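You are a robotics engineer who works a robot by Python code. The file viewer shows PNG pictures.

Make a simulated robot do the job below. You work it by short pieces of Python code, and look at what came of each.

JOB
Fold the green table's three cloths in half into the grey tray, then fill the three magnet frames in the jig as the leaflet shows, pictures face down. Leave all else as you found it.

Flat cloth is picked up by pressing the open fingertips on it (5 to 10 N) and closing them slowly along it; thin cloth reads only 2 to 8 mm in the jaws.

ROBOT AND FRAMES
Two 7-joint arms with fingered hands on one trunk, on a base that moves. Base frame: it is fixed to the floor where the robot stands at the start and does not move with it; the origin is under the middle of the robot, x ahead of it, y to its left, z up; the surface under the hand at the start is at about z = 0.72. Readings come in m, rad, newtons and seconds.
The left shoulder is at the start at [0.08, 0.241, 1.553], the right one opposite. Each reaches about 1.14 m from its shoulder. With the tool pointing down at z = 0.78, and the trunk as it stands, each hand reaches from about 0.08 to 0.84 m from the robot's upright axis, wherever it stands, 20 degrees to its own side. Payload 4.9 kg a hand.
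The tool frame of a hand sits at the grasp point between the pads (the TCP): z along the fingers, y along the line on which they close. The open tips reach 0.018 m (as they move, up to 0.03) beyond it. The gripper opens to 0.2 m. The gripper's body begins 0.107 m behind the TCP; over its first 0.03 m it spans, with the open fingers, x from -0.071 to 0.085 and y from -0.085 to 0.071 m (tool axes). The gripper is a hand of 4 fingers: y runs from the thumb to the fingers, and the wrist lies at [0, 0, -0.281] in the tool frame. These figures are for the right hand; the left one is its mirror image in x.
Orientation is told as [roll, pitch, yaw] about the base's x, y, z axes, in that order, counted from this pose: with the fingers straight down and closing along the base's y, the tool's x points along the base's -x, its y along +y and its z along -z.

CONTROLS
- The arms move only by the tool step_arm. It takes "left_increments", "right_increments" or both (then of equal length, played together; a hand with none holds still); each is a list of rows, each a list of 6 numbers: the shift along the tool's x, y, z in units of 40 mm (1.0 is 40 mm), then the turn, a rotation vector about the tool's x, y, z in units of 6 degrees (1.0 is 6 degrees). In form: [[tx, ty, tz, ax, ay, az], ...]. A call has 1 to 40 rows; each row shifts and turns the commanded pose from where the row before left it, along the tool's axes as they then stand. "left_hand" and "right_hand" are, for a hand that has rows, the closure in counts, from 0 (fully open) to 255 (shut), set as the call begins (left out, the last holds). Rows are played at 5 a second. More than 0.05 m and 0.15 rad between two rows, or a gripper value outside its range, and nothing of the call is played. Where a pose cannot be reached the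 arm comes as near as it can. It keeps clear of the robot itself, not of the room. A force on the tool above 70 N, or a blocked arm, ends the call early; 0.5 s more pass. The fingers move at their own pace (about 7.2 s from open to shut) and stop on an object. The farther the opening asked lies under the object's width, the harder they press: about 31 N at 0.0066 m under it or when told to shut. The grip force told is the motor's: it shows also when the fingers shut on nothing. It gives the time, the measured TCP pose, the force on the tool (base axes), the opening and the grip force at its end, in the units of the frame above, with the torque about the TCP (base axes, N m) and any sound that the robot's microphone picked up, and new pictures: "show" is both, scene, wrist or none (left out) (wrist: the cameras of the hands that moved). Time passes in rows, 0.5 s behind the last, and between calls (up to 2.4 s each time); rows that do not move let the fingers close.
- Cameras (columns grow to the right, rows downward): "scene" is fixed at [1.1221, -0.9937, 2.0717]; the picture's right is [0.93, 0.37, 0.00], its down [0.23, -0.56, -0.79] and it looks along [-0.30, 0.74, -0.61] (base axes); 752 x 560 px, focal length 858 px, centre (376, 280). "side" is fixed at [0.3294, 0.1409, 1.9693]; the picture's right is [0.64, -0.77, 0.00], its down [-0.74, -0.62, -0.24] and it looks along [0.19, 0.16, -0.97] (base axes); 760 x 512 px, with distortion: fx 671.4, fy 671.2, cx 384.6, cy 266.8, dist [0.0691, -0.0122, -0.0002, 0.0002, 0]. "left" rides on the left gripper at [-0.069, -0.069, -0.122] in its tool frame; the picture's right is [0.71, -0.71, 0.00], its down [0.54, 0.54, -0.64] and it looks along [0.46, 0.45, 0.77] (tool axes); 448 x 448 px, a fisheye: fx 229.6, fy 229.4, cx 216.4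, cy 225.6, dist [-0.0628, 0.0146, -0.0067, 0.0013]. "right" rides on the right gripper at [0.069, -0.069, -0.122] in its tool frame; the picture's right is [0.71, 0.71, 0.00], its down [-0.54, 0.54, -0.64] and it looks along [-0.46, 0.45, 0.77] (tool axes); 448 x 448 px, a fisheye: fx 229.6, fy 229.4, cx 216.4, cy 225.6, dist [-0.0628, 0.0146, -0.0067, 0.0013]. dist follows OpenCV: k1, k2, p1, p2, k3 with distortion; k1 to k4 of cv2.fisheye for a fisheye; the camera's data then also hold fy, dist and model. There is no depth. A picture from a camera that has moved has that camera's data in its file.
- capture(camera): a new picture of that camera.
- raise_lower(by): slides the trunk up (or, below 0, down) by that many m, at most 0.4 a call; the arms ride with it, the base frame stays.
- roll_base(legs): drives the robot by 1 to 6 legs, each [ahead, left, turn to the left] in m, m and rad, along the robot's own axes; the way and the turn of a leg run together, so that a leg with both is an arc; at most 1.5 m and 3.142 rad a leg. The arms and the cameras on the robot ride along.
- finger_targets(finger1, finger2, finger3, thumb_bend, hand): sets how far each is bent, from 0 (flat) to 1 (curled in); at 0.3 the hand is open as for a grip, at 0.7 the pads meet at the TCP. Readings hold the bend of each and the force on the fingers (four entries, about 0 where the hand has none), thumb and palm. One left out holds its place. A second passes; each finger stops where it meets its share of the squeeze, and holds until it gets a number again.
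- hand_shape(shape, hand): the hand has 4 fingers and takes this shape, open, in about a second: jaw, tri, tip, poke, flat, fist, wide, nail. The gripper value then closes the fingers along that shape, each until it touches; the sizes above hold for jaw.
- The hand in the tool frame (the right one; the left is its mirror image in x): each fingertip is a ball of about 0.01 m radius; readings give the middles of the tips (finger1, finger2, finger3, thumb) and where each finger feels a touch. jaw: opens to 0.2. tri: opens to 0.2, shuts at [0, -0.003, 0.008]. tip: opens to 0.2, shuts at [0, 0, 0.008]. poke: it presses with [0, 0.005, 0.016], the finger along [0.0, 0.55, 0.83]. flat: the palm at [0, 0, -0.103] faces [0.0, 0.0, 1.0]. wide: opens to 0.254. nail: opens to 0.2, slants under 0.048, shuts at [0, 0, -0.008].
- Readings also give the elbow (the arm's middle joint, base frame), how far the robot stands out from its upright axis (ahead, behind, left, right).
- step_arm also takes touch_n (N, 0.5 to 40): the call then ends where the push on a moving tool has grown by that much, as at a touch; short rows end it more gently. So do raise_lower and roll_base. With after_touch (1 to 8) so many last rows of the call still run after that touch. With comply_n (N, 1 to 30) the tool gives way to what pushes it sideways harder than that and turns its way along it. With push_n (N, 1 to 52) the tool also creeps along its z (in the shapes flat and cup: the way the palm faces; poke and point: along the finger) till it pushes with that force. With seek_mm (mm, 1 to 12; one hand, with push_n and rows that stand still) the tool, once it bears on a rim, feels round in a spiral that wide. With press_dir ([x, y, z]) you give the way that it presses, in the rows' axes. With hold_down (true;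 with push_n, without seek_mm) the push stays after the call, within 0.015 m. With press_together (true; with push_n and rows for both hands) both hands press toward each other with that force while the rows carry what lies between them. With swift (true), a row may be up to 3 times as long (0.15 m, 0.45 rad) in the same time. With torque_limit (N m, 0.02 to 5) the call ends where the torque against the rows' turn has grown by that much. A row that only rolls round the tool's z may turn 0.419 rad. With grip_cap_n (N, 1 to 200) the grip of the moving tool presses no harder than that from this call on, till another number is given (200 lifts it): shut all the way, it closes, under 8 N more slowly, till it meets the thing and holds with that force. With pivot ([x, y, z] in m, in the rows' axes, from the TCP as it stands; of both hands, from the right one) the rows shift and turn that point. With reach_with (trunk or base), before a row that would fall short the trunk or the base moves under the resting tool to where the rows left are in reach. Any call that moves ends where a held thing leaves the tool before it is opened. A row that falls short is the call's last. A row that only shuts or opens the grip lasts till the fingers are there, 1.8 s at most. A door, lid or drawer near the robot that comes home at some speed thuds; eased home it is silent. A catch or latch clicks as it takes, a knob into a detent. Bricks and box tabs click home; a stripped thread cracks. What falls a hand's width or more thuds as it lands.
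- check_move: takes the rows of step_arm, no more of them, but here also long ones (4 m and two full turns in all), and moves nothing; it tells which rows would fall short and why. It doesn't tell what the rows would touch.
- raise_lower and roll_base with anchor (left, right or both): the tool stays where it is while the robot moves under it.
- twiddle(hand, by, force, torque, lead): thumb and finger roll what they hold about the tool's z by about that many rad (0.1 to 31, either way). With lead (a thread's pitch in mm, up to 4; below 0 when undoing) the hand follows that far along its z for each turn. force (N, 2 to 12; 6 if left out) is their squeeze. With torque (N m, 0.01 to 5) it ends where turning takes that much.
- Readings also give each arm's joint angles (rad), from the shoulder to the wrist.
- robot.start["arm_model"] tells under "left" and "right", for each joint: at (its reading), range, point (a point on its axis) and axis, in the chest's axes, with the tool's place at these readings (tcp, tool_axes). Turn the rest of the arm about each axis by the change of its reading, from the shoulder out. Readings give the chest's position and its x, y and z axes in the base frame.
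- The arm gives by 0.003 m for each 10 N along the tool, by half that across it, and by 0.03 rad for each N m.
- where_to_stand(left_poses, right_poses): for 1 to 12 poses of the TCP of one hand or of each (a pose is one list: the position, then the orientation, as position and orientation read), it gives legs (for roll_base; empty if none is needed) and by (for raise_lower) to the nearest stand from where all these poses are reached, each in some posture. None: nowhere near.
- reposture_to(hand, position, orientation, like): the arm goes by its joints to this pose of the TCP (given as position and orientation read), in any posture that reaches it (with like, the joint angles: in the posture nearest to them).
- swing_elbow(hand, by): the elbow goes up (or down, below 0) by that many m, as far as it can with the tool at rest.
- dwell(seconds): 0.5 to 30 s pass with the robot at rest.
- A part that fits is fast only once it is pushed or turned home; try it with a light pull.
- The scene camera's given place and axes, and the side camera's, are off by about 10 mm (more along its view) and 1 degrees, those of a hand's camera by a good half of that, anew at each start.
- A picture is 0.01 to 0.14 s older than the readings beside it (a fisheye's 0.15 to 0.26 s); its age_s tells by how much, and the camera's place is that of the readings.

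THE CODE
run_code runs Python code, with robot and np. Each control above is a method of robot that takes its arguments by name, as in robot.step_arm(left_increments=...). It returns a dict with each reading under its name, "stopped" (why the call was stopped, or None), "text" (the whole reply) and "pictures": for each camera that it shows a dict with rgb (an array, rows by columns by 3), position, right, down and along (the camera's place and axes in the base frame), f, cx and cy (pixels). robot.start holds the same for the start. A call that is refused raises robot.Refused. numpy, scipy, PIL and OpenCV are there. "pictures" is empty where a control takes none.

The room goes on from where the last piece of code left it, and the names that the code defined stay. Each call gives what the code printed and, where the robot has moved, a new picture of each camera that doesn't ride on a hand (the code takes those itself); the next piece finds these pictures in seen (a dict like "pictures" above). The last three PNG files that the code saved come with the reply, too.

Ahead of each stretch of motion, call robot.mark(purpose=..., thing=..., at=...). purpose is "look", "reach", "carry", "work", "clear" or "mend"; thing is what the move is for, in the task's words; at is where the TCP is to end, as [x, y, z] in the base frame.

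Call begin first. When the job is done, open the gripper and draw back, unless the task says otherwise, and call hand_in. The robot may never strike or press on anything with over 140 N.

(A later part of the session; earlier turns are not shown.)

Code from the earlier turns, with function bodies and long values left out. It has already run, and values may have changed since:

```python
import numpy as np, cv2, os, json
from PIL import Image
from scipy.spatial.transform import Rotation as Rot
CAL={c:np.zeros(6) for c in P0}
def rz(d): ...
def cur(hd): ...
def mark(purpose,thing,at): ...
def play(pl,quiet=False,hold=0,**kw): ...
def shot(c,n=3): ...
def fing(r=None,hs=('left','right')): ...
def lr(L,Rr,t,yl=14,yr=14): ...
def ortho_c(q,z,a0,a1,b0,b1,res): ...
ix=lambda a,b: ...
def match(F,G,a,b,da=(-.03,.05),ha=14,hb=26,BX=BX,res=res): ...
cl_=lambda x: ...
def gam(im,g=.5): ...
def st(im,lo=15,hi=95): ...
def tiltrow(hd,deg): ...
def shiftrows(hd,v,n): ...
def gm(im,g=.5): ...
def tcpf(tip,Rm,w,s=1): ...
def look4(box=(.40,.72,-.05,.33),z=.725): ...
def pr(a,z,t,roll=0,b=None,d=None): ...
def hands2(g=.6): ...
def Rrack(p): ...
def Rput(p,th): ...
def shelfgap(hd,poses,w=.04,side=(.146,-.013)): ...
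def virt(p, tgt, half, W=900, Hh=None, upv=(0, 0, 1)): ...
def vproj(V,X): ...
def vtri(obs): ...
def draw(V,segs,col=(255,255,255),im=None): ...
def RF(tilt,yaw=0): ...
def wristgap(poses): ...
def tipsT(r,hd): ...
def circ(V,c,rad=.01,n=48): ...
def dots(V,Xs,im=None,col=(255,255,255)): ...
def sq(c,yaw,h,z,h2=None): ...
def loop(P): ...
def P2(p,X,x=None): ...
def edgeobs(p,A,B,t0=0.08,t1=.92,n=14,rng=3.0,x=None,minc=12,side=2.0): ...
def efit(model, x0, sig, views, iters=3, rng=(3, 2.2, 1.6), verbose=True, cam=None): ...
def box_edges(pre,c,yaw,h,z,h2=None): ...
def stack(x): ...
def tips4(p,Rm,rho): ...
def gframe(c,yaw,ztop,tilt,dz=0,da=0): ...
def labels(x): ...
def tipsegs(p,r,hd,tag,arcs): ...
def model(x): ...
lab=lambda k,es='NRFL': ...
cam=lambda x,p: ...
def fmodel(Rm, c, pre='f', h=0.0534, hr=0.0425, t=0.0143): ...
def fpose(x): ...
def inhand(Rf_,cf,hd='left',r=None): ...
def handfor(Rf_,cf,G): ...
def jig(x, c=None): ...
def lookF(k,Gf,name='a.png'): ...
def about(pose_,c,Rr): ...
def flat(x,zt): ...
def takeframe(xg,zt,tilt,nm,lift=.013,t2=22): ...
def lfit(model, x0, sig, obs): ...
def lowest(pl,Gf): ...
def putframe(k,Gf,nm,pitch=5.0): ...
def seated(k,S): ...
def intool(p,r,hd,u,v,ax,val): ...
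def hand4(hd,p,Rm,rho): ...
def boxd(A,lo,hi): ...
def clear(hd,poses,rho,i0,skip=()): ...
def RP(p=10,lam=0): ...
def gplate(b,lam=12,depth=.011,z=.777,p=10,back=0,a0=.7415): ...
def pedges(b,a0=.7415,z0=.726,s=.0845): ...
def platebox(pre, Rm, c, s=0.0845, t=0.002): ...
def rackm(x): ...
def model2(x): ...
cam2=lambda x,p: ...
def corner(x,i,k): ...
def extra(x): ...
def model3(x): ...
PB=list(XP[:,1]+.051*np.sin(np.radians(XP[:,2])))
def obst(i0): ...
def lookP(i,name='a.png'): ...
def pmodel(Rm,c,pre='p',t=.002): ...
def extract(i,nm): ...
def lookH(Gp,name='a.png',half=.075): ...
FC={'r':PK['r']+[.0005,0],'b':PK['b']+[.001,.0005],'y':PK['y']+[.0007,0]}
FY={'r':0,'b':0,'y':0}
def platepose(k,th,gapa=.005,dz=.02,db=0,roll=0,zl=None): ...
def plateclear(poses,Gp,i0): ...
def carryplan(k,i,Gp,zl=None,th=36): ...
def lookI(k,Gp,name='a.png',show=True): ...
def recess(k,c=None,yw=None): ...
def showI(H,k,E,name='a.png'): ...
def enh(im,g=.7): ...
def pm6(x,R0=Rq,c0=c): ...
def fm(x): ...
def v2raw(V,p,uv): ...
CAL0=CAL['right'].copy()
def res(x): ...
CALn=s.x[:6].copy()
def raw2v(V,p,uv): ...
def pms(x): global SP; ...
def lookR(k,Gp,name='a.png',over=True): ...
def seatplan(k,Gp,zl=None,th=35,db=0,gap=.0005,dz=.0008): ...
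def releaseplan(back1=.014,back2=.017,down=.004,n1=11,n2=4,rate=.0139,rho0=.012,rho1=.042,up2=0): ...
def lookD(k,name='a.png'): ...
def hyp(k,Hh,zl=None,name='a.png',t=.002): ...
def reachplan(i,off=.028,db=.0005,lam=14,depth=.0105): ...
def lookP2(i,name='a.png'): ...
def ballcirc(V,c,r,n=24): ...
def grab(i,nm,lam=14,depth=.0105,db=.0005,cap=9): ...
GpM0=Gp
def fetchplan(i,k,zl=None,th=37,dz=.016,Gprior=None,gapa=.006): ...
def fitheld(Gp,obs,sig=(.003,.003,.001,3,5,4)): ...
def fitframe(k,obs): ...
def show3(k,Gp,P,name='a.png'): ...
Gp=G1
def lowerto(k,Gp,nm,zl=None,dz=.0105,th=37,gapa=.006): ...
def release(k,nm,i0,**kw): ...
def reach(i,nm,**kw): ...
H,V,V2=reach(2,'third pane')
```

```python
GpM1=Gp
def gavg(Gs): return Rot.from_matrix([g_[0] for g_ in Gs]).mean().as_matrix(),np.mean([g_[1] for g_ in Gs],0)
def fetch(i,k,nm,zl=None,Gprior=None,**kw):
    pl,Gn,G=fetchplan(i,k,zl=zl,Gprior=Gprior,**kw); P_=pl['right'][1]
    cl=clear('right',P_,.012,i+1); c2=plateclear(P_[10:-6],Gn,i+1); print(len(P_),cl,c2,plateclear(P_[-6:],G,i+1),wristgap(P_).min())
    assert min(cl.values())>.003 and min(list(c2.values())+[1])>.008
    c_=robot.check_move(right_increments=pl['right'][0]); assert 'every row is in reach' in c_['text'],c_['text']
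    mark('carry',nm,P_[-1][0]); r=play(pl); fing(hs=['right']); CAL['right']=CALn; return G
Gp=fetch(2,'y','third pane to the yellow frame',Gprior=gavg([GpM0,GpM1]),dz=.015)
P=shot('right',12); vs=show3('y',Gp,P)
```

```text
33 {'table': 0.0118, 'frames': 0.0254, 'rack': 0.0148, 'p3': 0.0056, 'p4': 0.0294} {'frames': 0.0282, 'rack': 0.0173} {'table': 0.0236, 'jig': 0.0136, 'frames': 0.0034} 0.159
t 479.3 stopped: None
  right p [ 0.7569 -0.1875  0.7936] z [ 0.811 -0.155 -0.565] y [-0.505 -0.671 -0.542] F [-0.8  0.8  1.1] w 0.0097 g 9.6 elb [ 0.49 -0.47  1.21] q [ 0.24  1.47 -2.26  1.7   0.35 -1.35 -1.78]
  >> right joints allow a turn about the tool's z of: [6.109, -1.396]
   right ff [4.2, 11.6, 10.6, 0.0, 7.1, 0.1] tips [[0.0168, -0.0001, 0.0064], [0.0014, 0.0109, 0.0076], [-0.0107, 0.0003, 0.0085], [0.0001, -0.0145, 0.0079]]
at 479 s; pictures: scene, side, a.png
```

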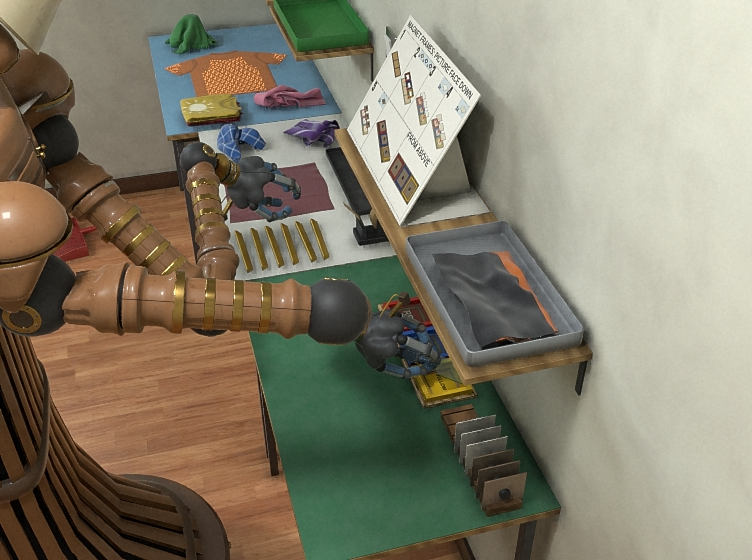

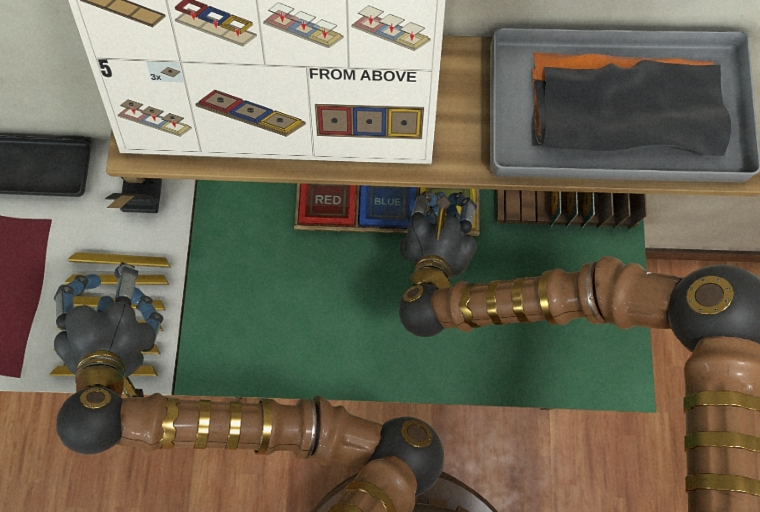

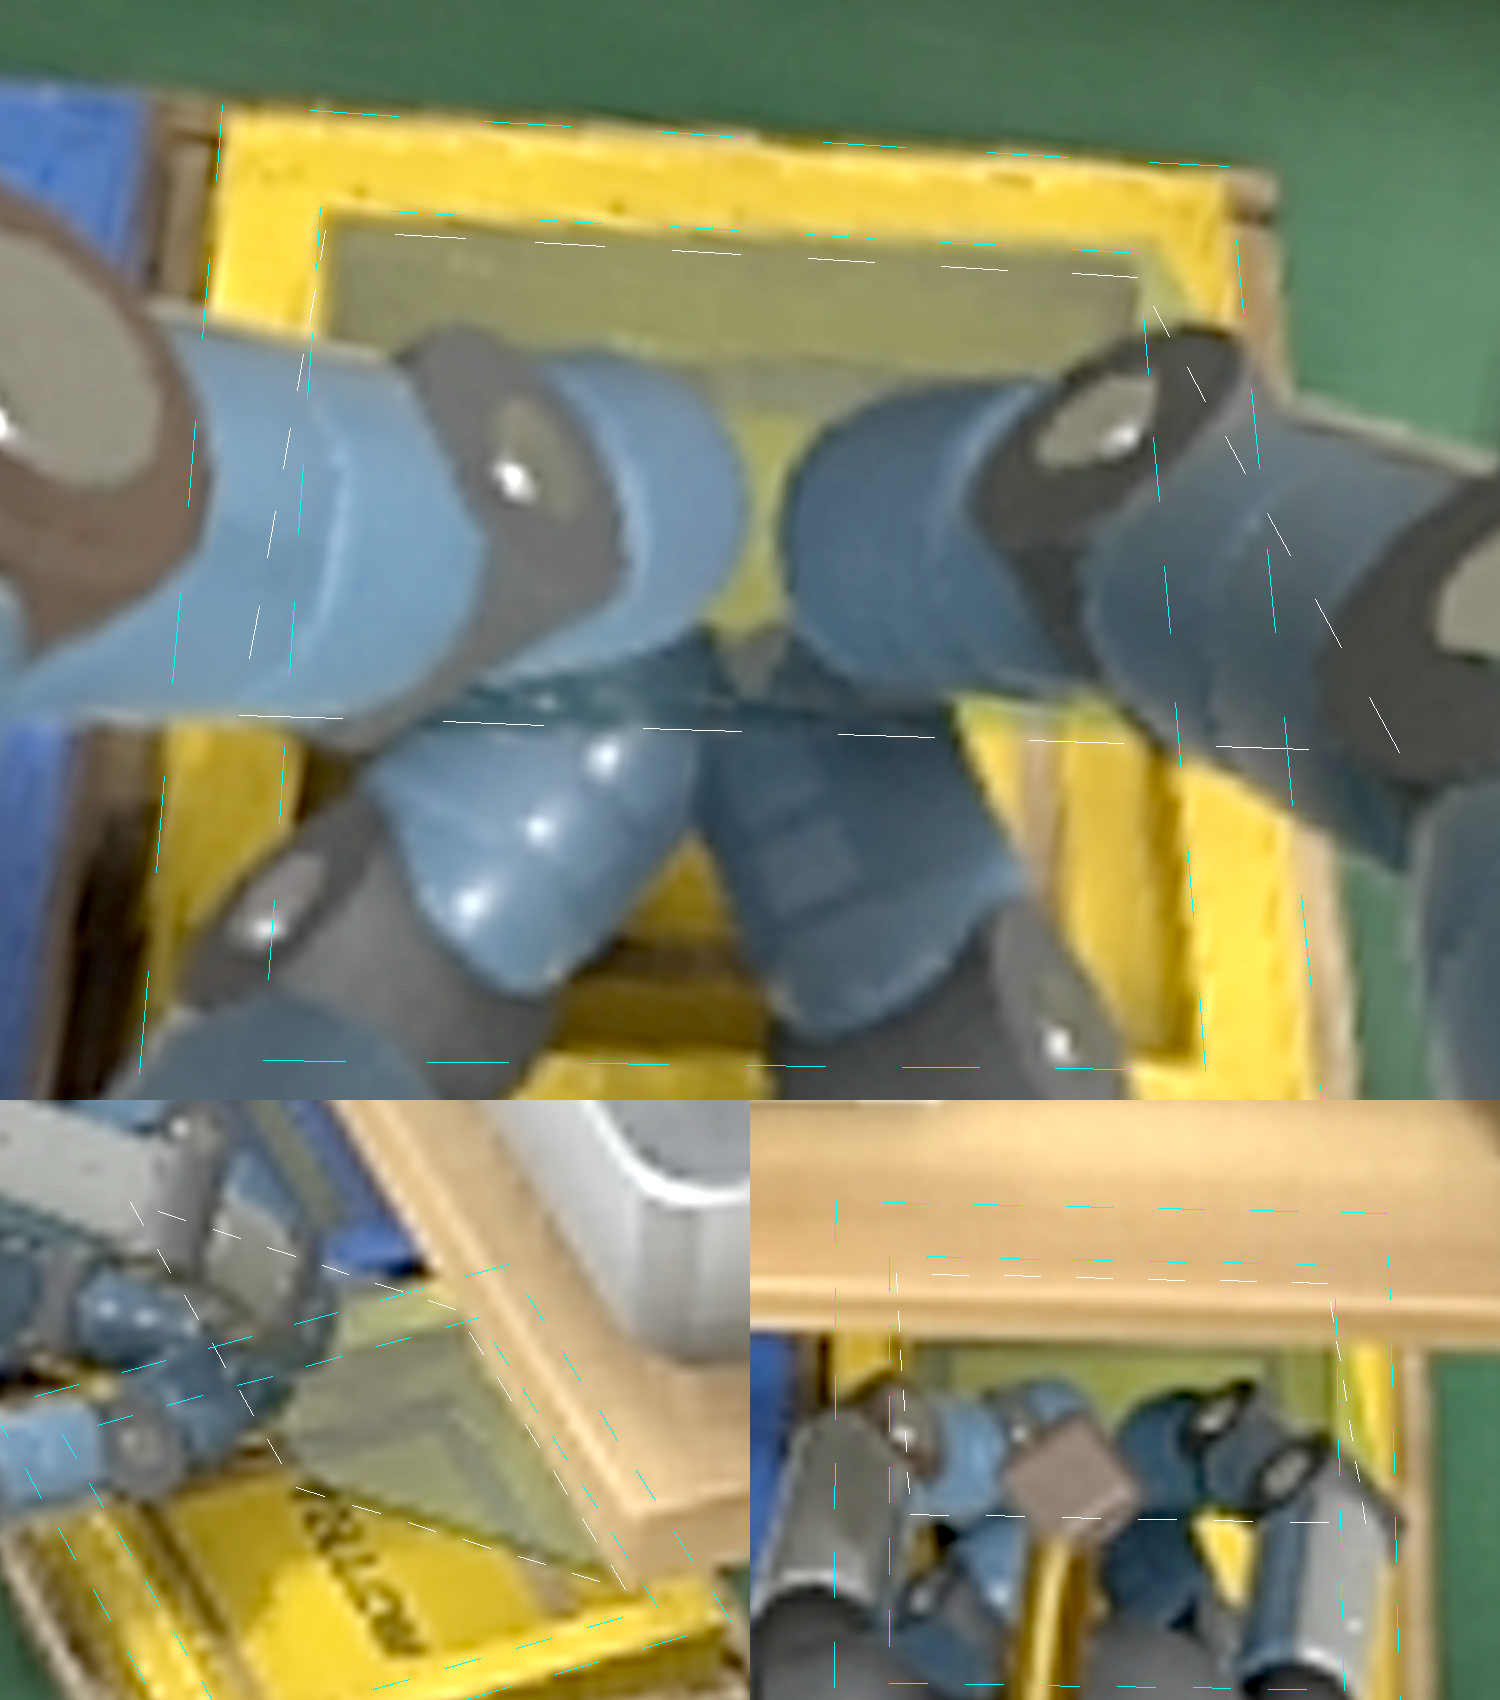

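```python
V=virt(P,np.r_[FC['y']+[.022,0],.742],.062,1800,900,upv=(1,0,0))
im=V['rgb'].astype(float)
def enh2(im):
    x=im.astype(float); o=np.zeros_like(x)
    for c in range(3):
        lo,hi=np.percentile(x[...,c],.5),np.percentile(x[...,c],99.7); o[...,c]=np.clip((x[...,c]-lo)/(hi-lo),0,1)
    return (o**.9*255).astype(np.uint8)
rb=im[...,0]-im[...,2]; rb=np.clip((rb-np.percentile(rb,30))/(rb.max()-np.percentile(rb,30)),0,1)*255
Image.fromarray(np.vstack([enh2(V['rgb']),np.repeat(rb[...,None],3,2).astype(np.uint8)])).save('a.png')
```

```text
at 479 s; pictures: a.png
```

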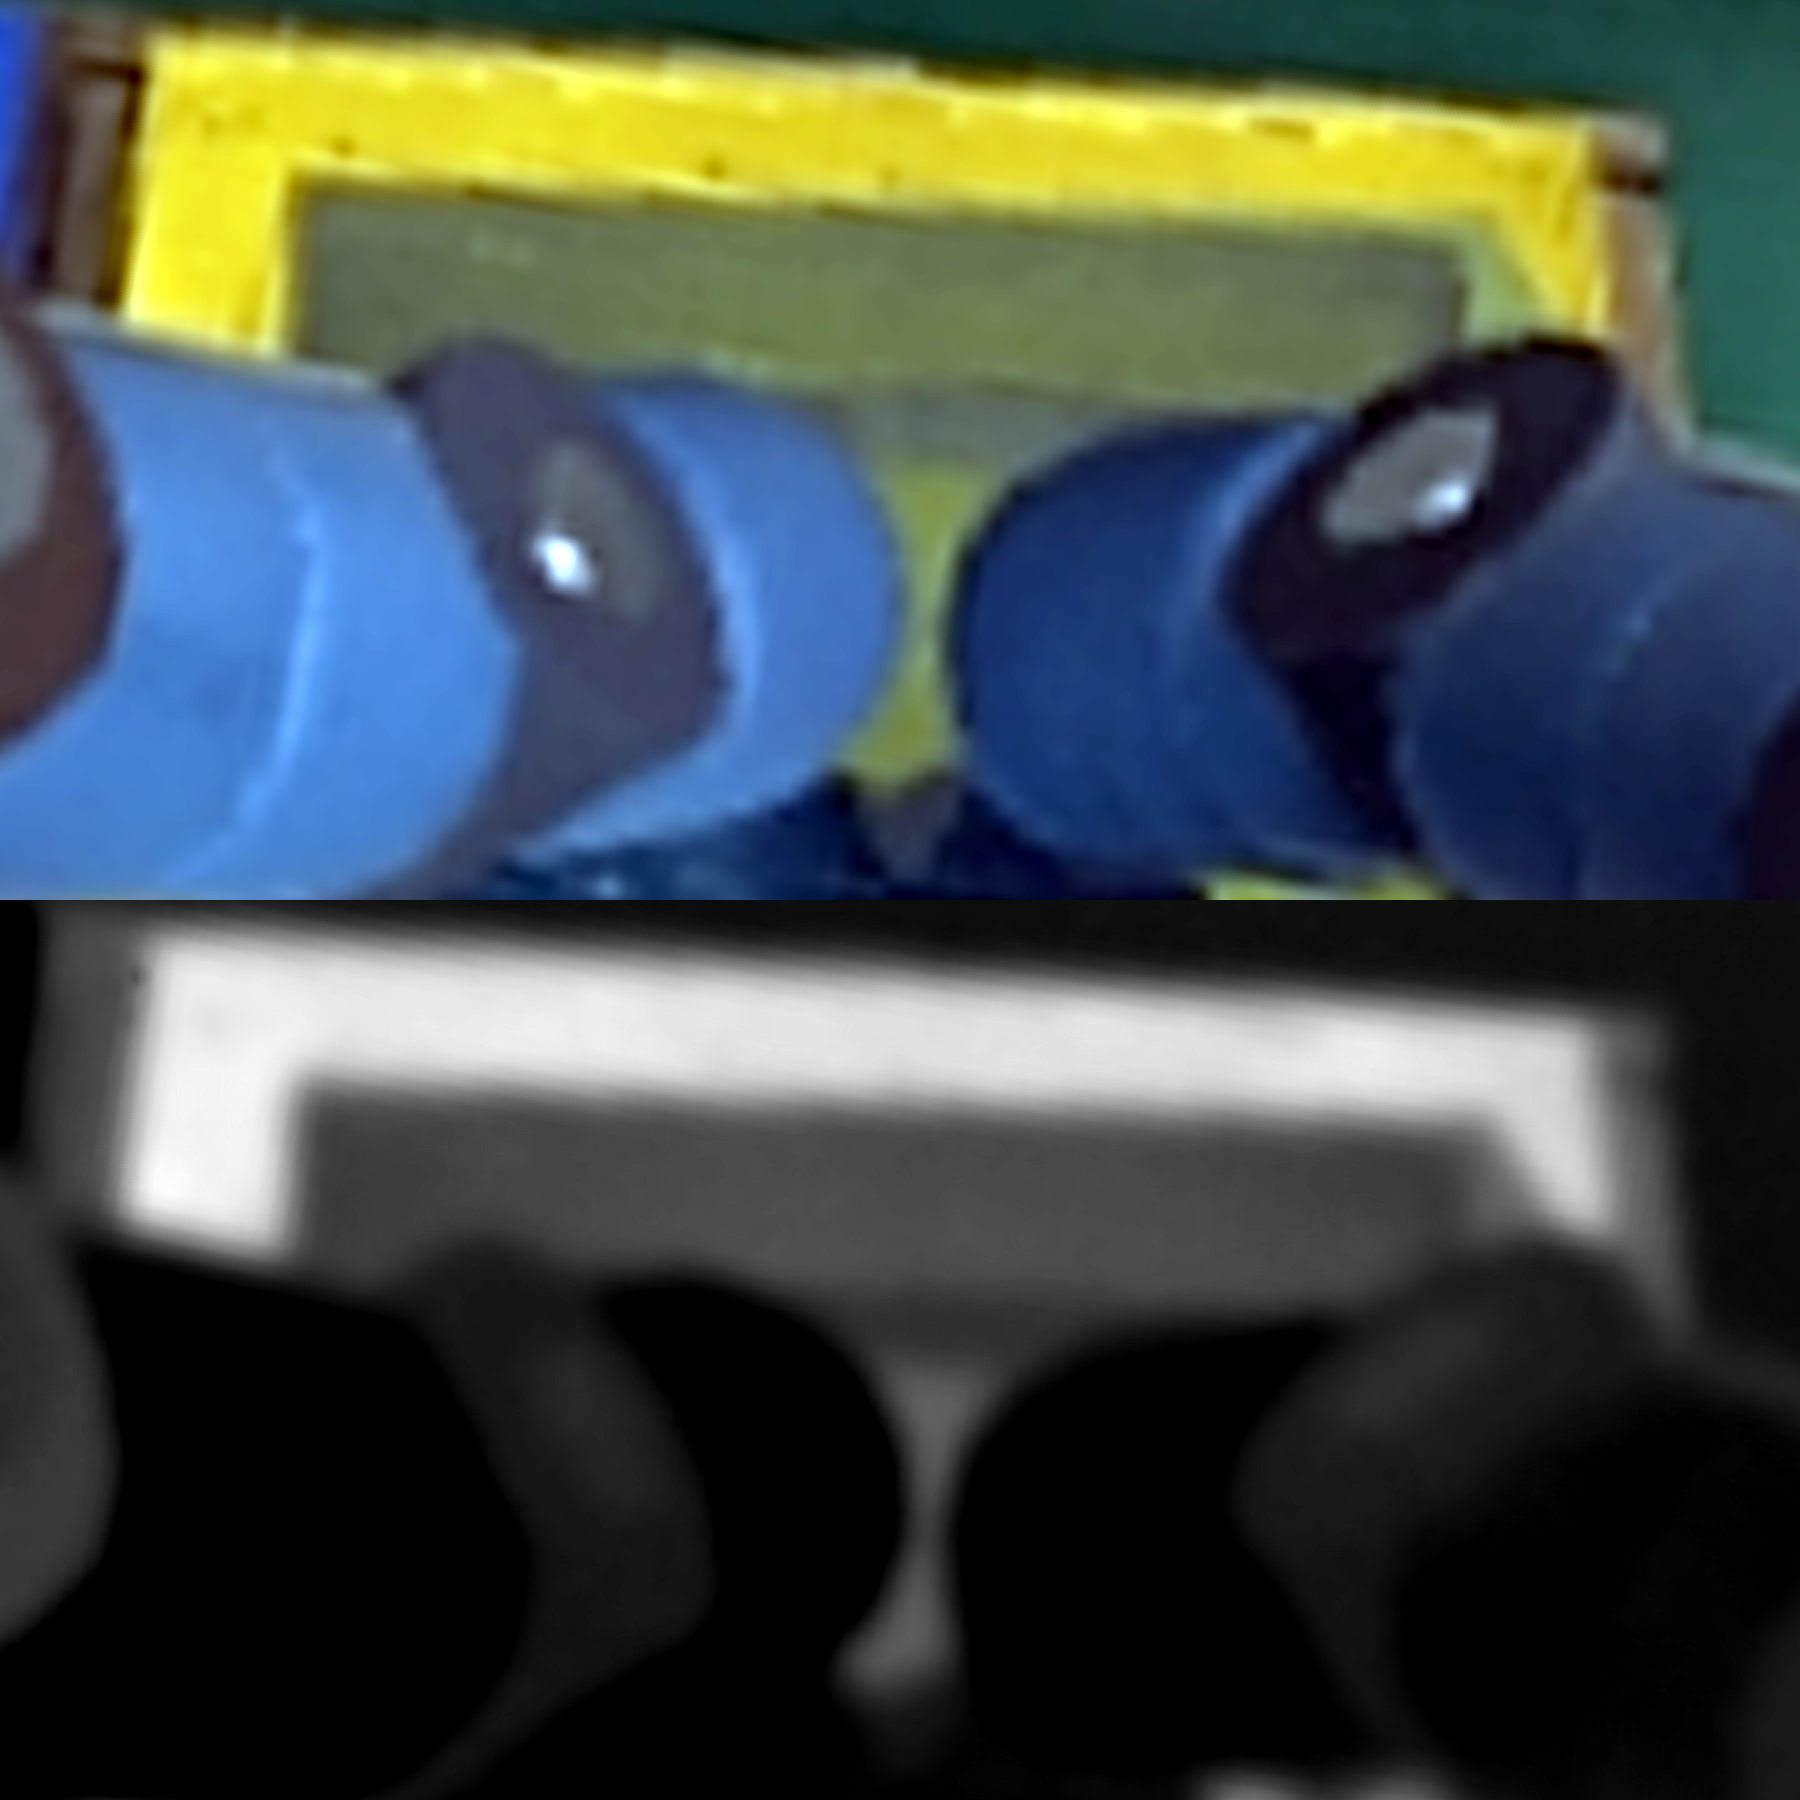

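```python
oP=[(V,'ptF',320,188),(V,'ptF',900,203),(V,'ptF',1480,220),(V,'ptL',305,200),(V,'ptL',290,340),(V,'ptR',1492,225),(V,'ptR',1555,325),(vs[0],'pmN',500,708),(vs[0],'pmN',980,716),(vs[1],'pbR',300,376),(vs[1],'pbR',590,468),(vs[1],'ptL',350,195)]
G1=fitheld(Gp,oP)
fb=fitframe('y',[(V,'ftF',200,35),(V,'ftF',1500,113),(V,'ftL',145,70),(V,'ftL',122,300),(V,'ftR',1595,140),(V,'ftR',1612,320),(V,'fsL',288,200),(V,'fsL',280,330),(V,'fsR',1462,260),(V,'fsR',1467,330),(V,'fsF',350,175),(V,'fsF',1400,238),(vs[0],'fsR',1192,1040),(vs[0],'fsN',1160,1060),(vs[0],'fsL',293,800)])
FC['y'],FY['y']=fb; Gp=G1
r=lowerto('y',Gp,'third pane into the yellow frame')
P,V=lookR('y',Gp)
```

```text
res [  4.   1.  -4.   9.  -6.  -2.   5.  -3.   3.  -5.  -6. -15.]
dx [ 0.002  -0.0001  0.0015 -2.759  -0.1293 -1.0479] far [[0.8247, -0.237, 0.7449], [0.8228, -0.1541, 0.741]] rpy [-3.4 37.1 -0.8]
res [ -4.  -6.  -4.  -4.  -3.  -7.  -6.  -8.  -7.  -8.   2.  -5. -12. -13. -12.]
frame y [ 0.7846 -0.195 ] 0.68
[-0.0022 -0.0006 -0.0025] [ 2.6995 -0.1399 -0.6083]
t 480.6 stopped: None
  right p [ 0.7546 -0.1875  0.7913] z [ 0.814 -0.14  -0.564] y [-0.507 -0.646 -0.571] F [-0.   0.1  0.2] w 0.0095 g 9.1 elb [ 0.48 -0.47  1.21] q [ 0.26  1.46 -2.25  1.71  0.33 -1.35 -1.74]
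  >> right joints allow a turn about the tool's z of: [6.109, -1.571]
at 481 s; pictures: scene, side, a.png
```

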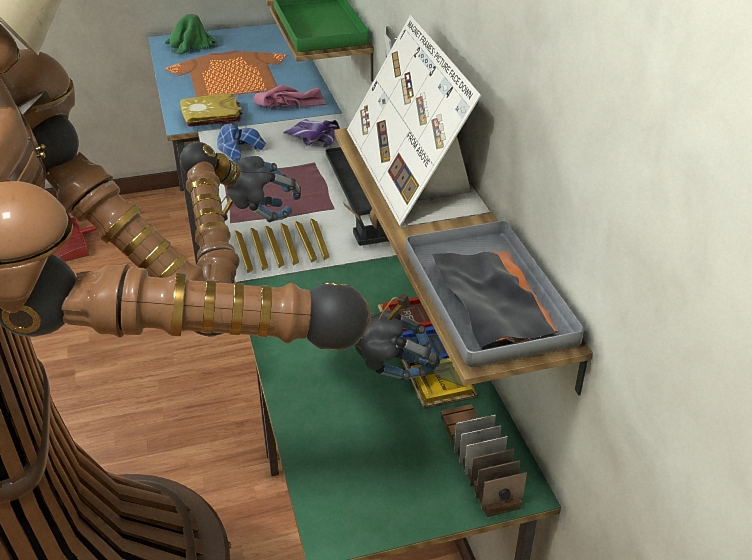

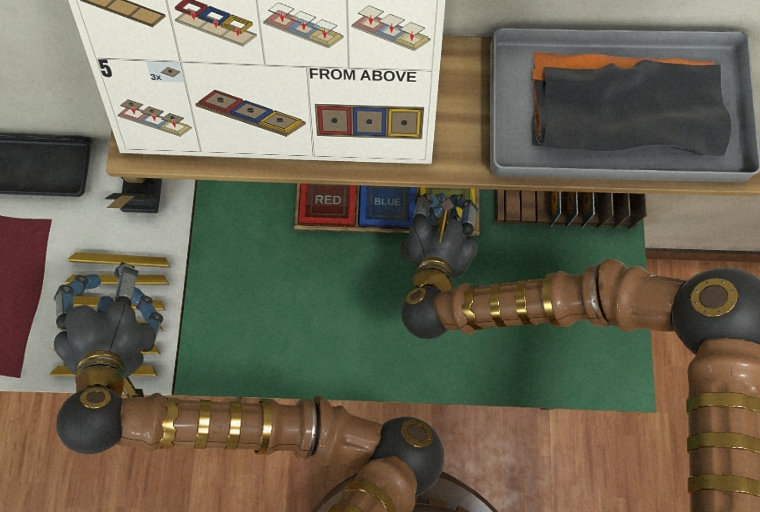

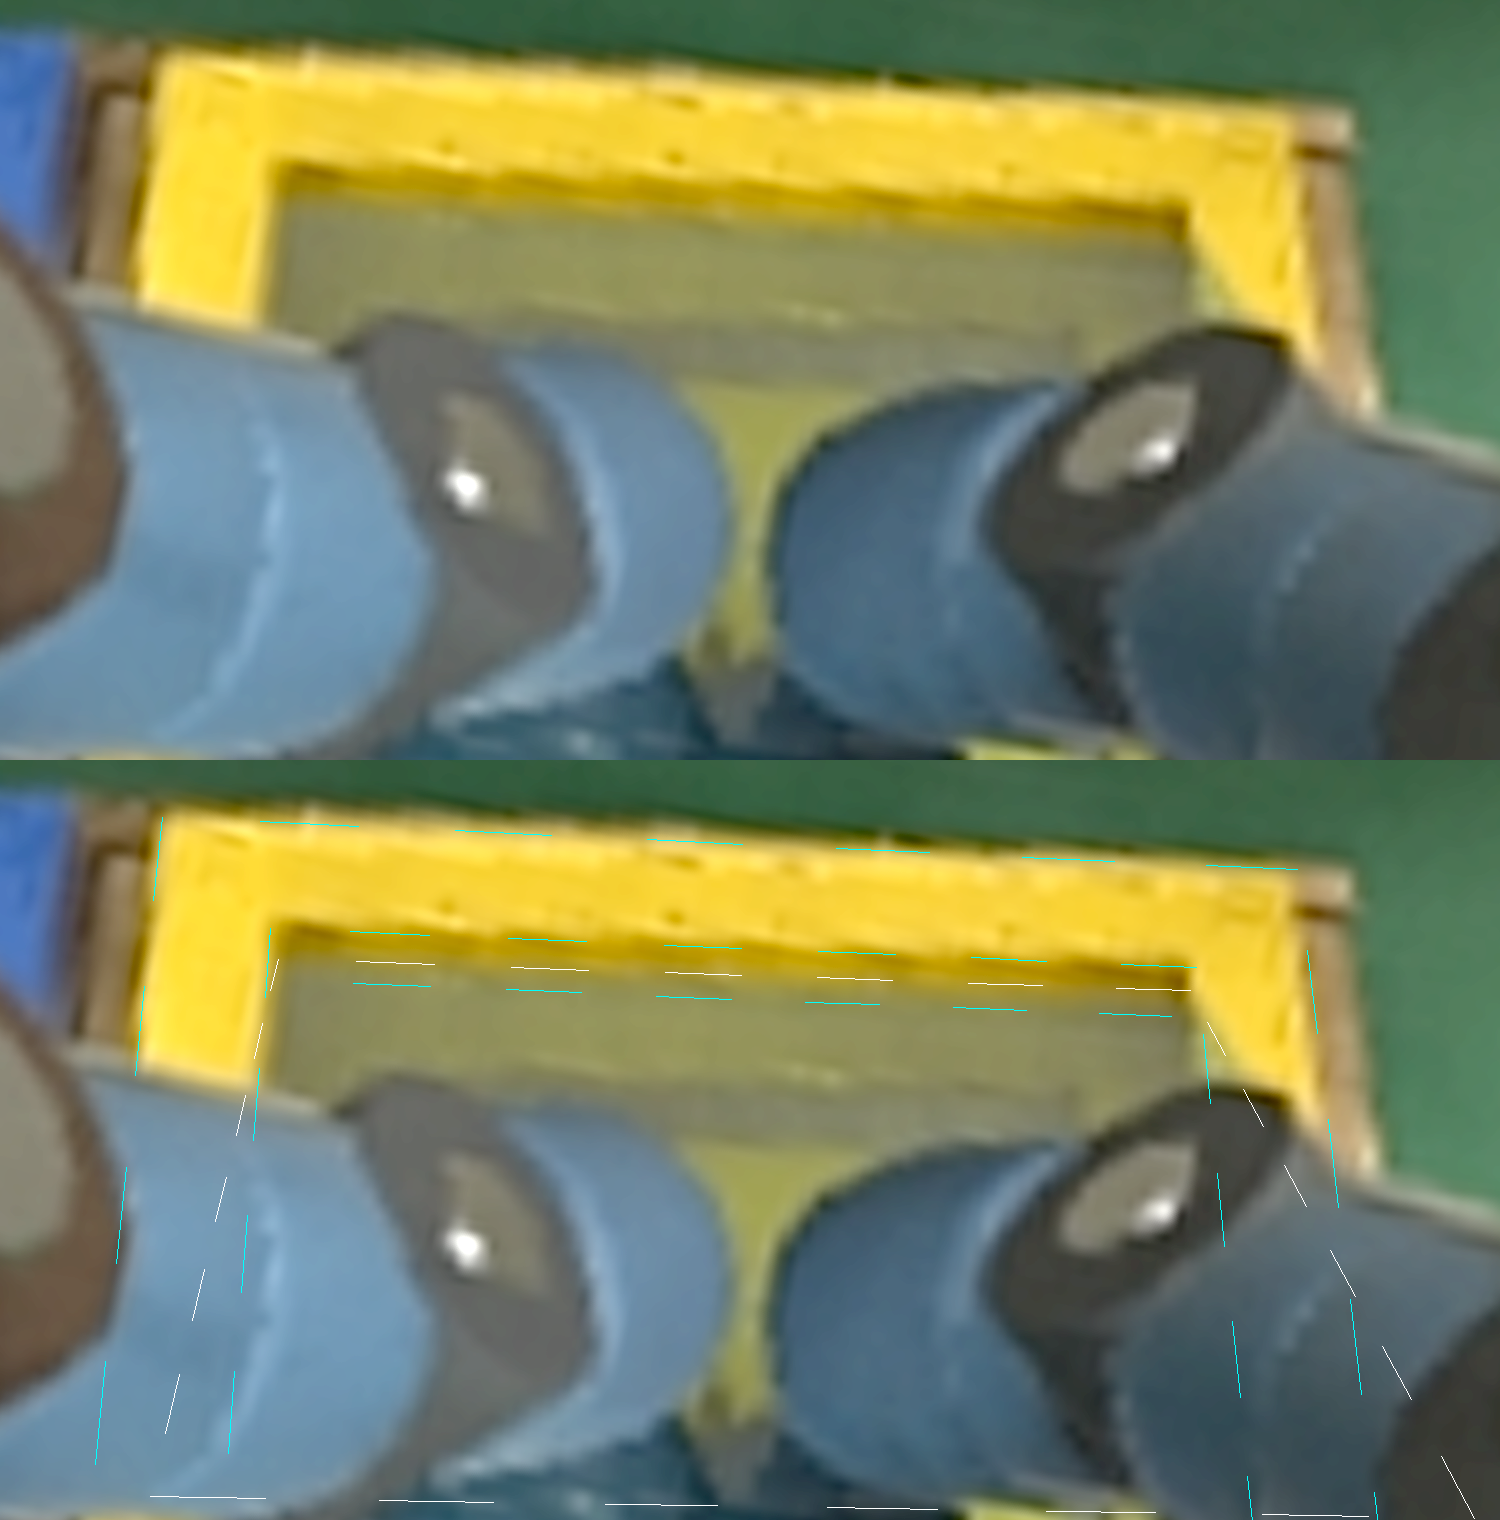

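```python
def curdb(k,Gp):
    p,Rm=cur('right'); M=pmodel(Rm@Gp[0],p+Rm@Gp[1]); e=np.mean(M['pbF'],0); d=rz(-FY[k])@np.r_[e[:2]-FC[k],0]; return d[1]
def seat(k,Gp,nm,i0,ddb=0,zl=None,**kw):
    db=curdb(k,Gp)+ddb; pl=seatplan(k,Gp,db=db,zl=zl,**kw); print('db',round(db,4),len(pl['right'][0]),clear('right',pl['right'][1],.012,i0))
    mark('carry',nm,pl['right'][1][-1][0]); r=play(pl,touch_n=8); fing(hs=['right']); return r
r=seat('y',Gp,'third pane into the yellow frame',3)
P,V=lookR('y',Gp)
```

```text
db 0.0003 8 {'jig': 0.0202, 'frames': 0.01}
t 482.7 stopped: None
  right p [ 0.7581 -0.1877  0.7791] z [ 0.826 -0.134 -0.547] y [-0.494 -0.64  -0.589] F [-1.3  1.   0.3] w 0.0095 g 9.0 elb [ 0.48 -0.47  1.2 ] q [ 0.25  1.43 -2.26  1.68  0.29 -1.34 -1.72]
  >> right joints allow a turn about the tool's z of: [6.109, -1.571]
   right ff [4.0, 10.2, 11.2, 0.1, 7.4, 0.0] tips [[0.0161, -0.0011, 0.0075], [0.0014, 0.0109, 0.0076], [-0.0107, 0.0003, 0.0085], [0.0001, -0.0145, 0.0079]]
at 483 s; pictures: scene, side, a.png
```

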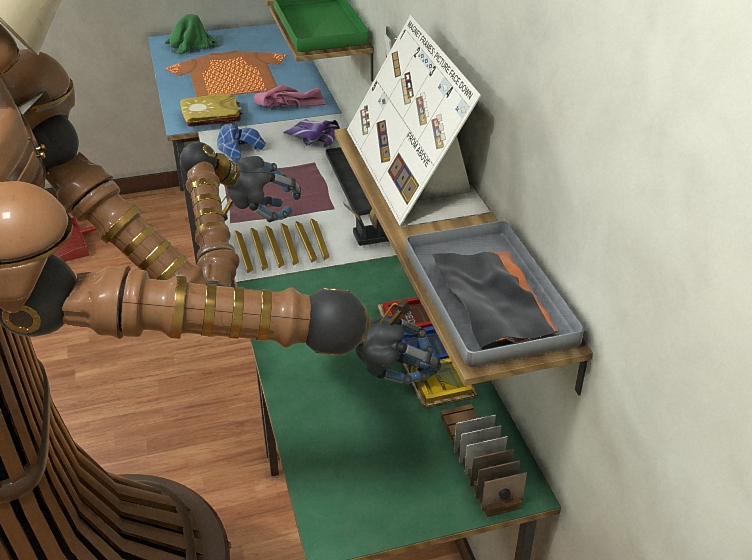

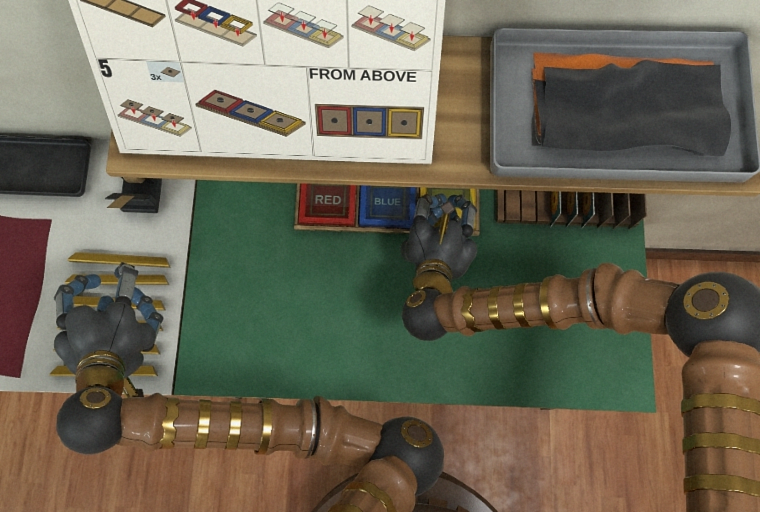

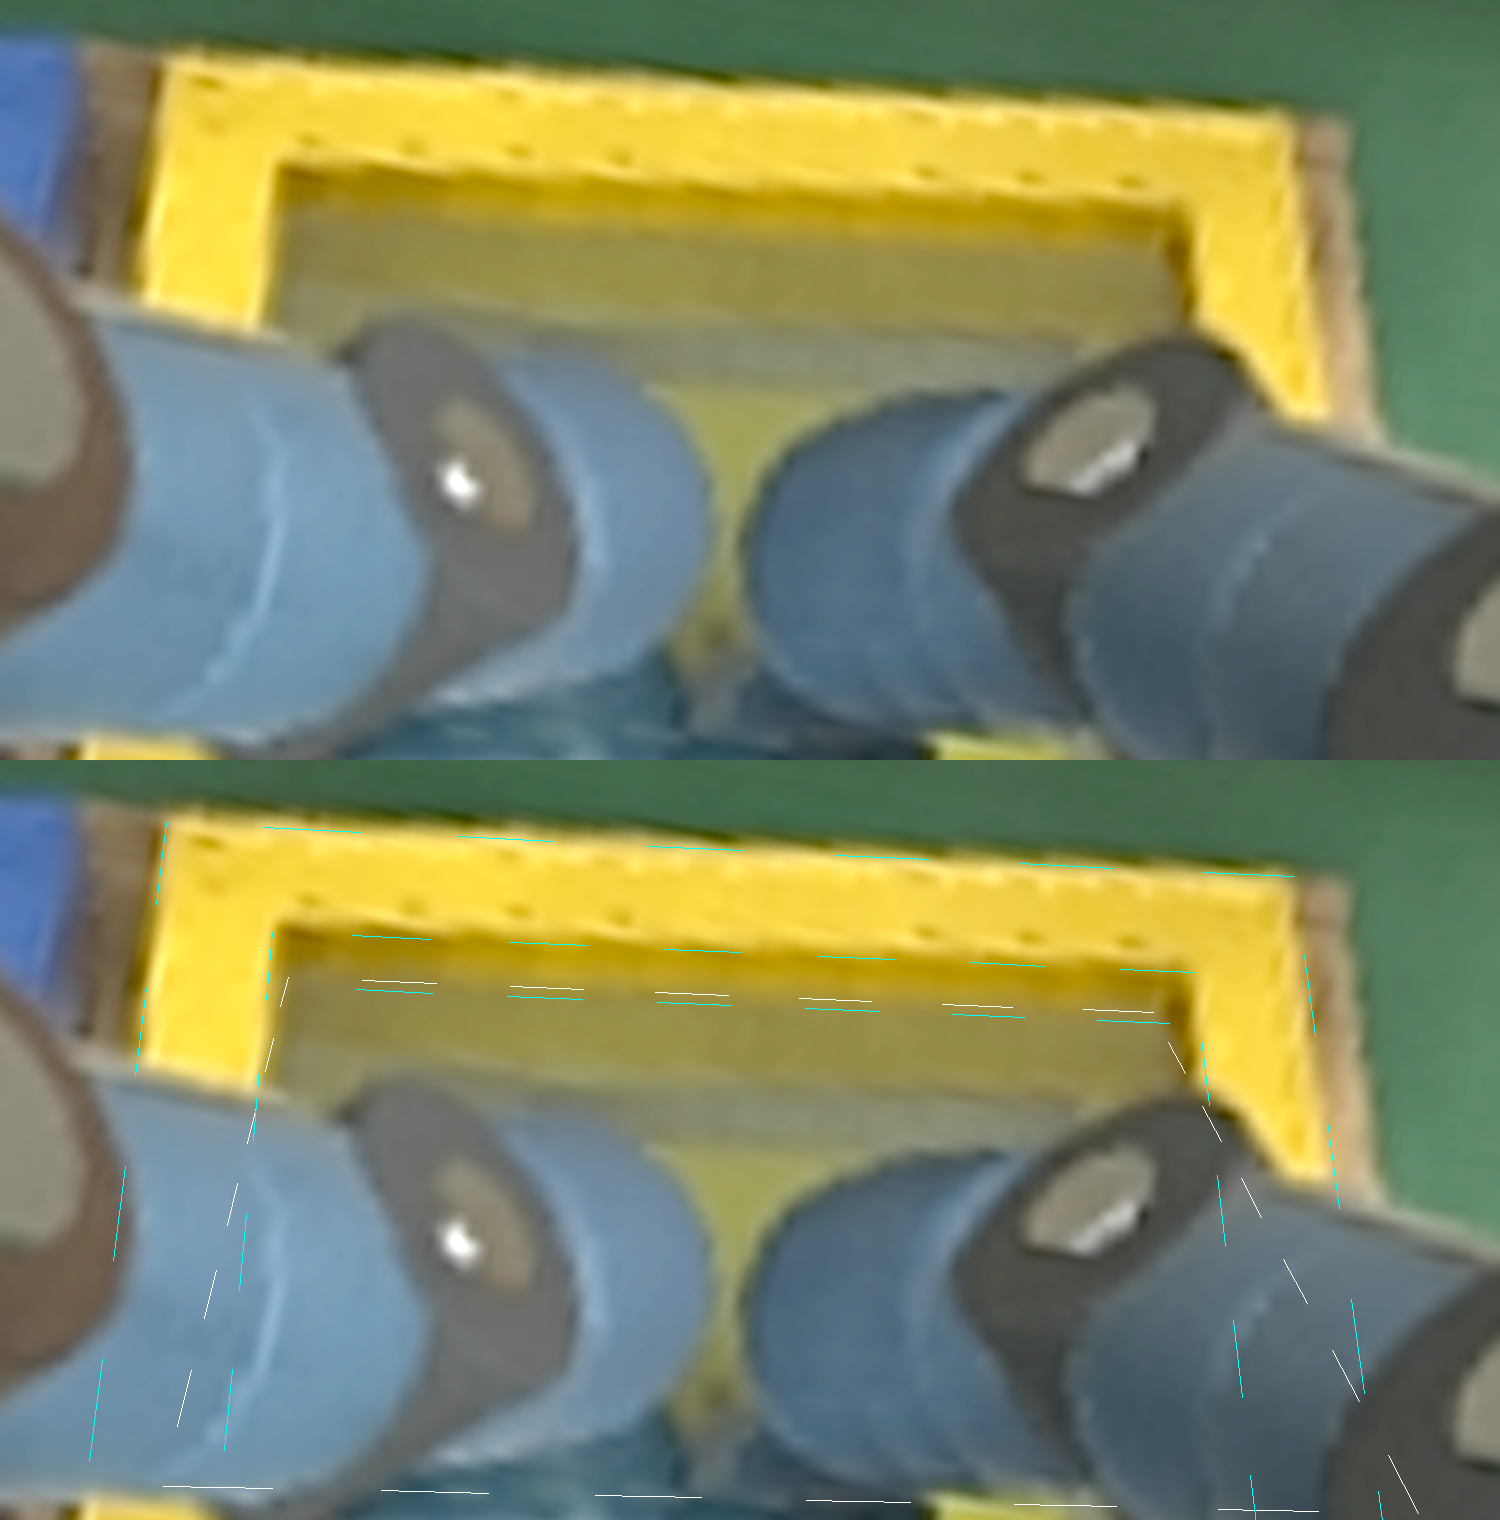

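```python
GpM2=Gp
r=release('y','third pane in the yellow frame',3)
FC['y']=FC['y']+[.0005,0]
H={c:shot(c,10) for c in('right','side','scene')}; vs=hyp('y',H)
```

```text
{'table': 0.0276, 'jig': 0.0176, 'frames': 0.0074}
t 486.2 stopped: None
  right p [ 0.7393 -0.1888  0.7925] z [ 0.838 -0.004 -0.545] y [-0.39  -0.703 -0.595] F [-0.1  0.4 -1.5] w 0.0661 g 0.1 elb [ 0.47 -0.51  1.2 ] q [ 0.35  1.44 -2.27  1.8   0.16 -1.27 -1.78]
  >> right joints allow a turn about the tool's z of: [6.283, -1.571]
   right ff [0.0, 0.0, 0.0, 0.0, 0.1, 0.1] tips [[0.0416, -0.0001, 0.0084], [-0.0001, 0.0428, 0.0084], [-0.0425, -0.0002, 0.0079], [-0.0002, -0.0426, 0.0083]]
[]
at 486 s; pictures: scene, side, a.png
```

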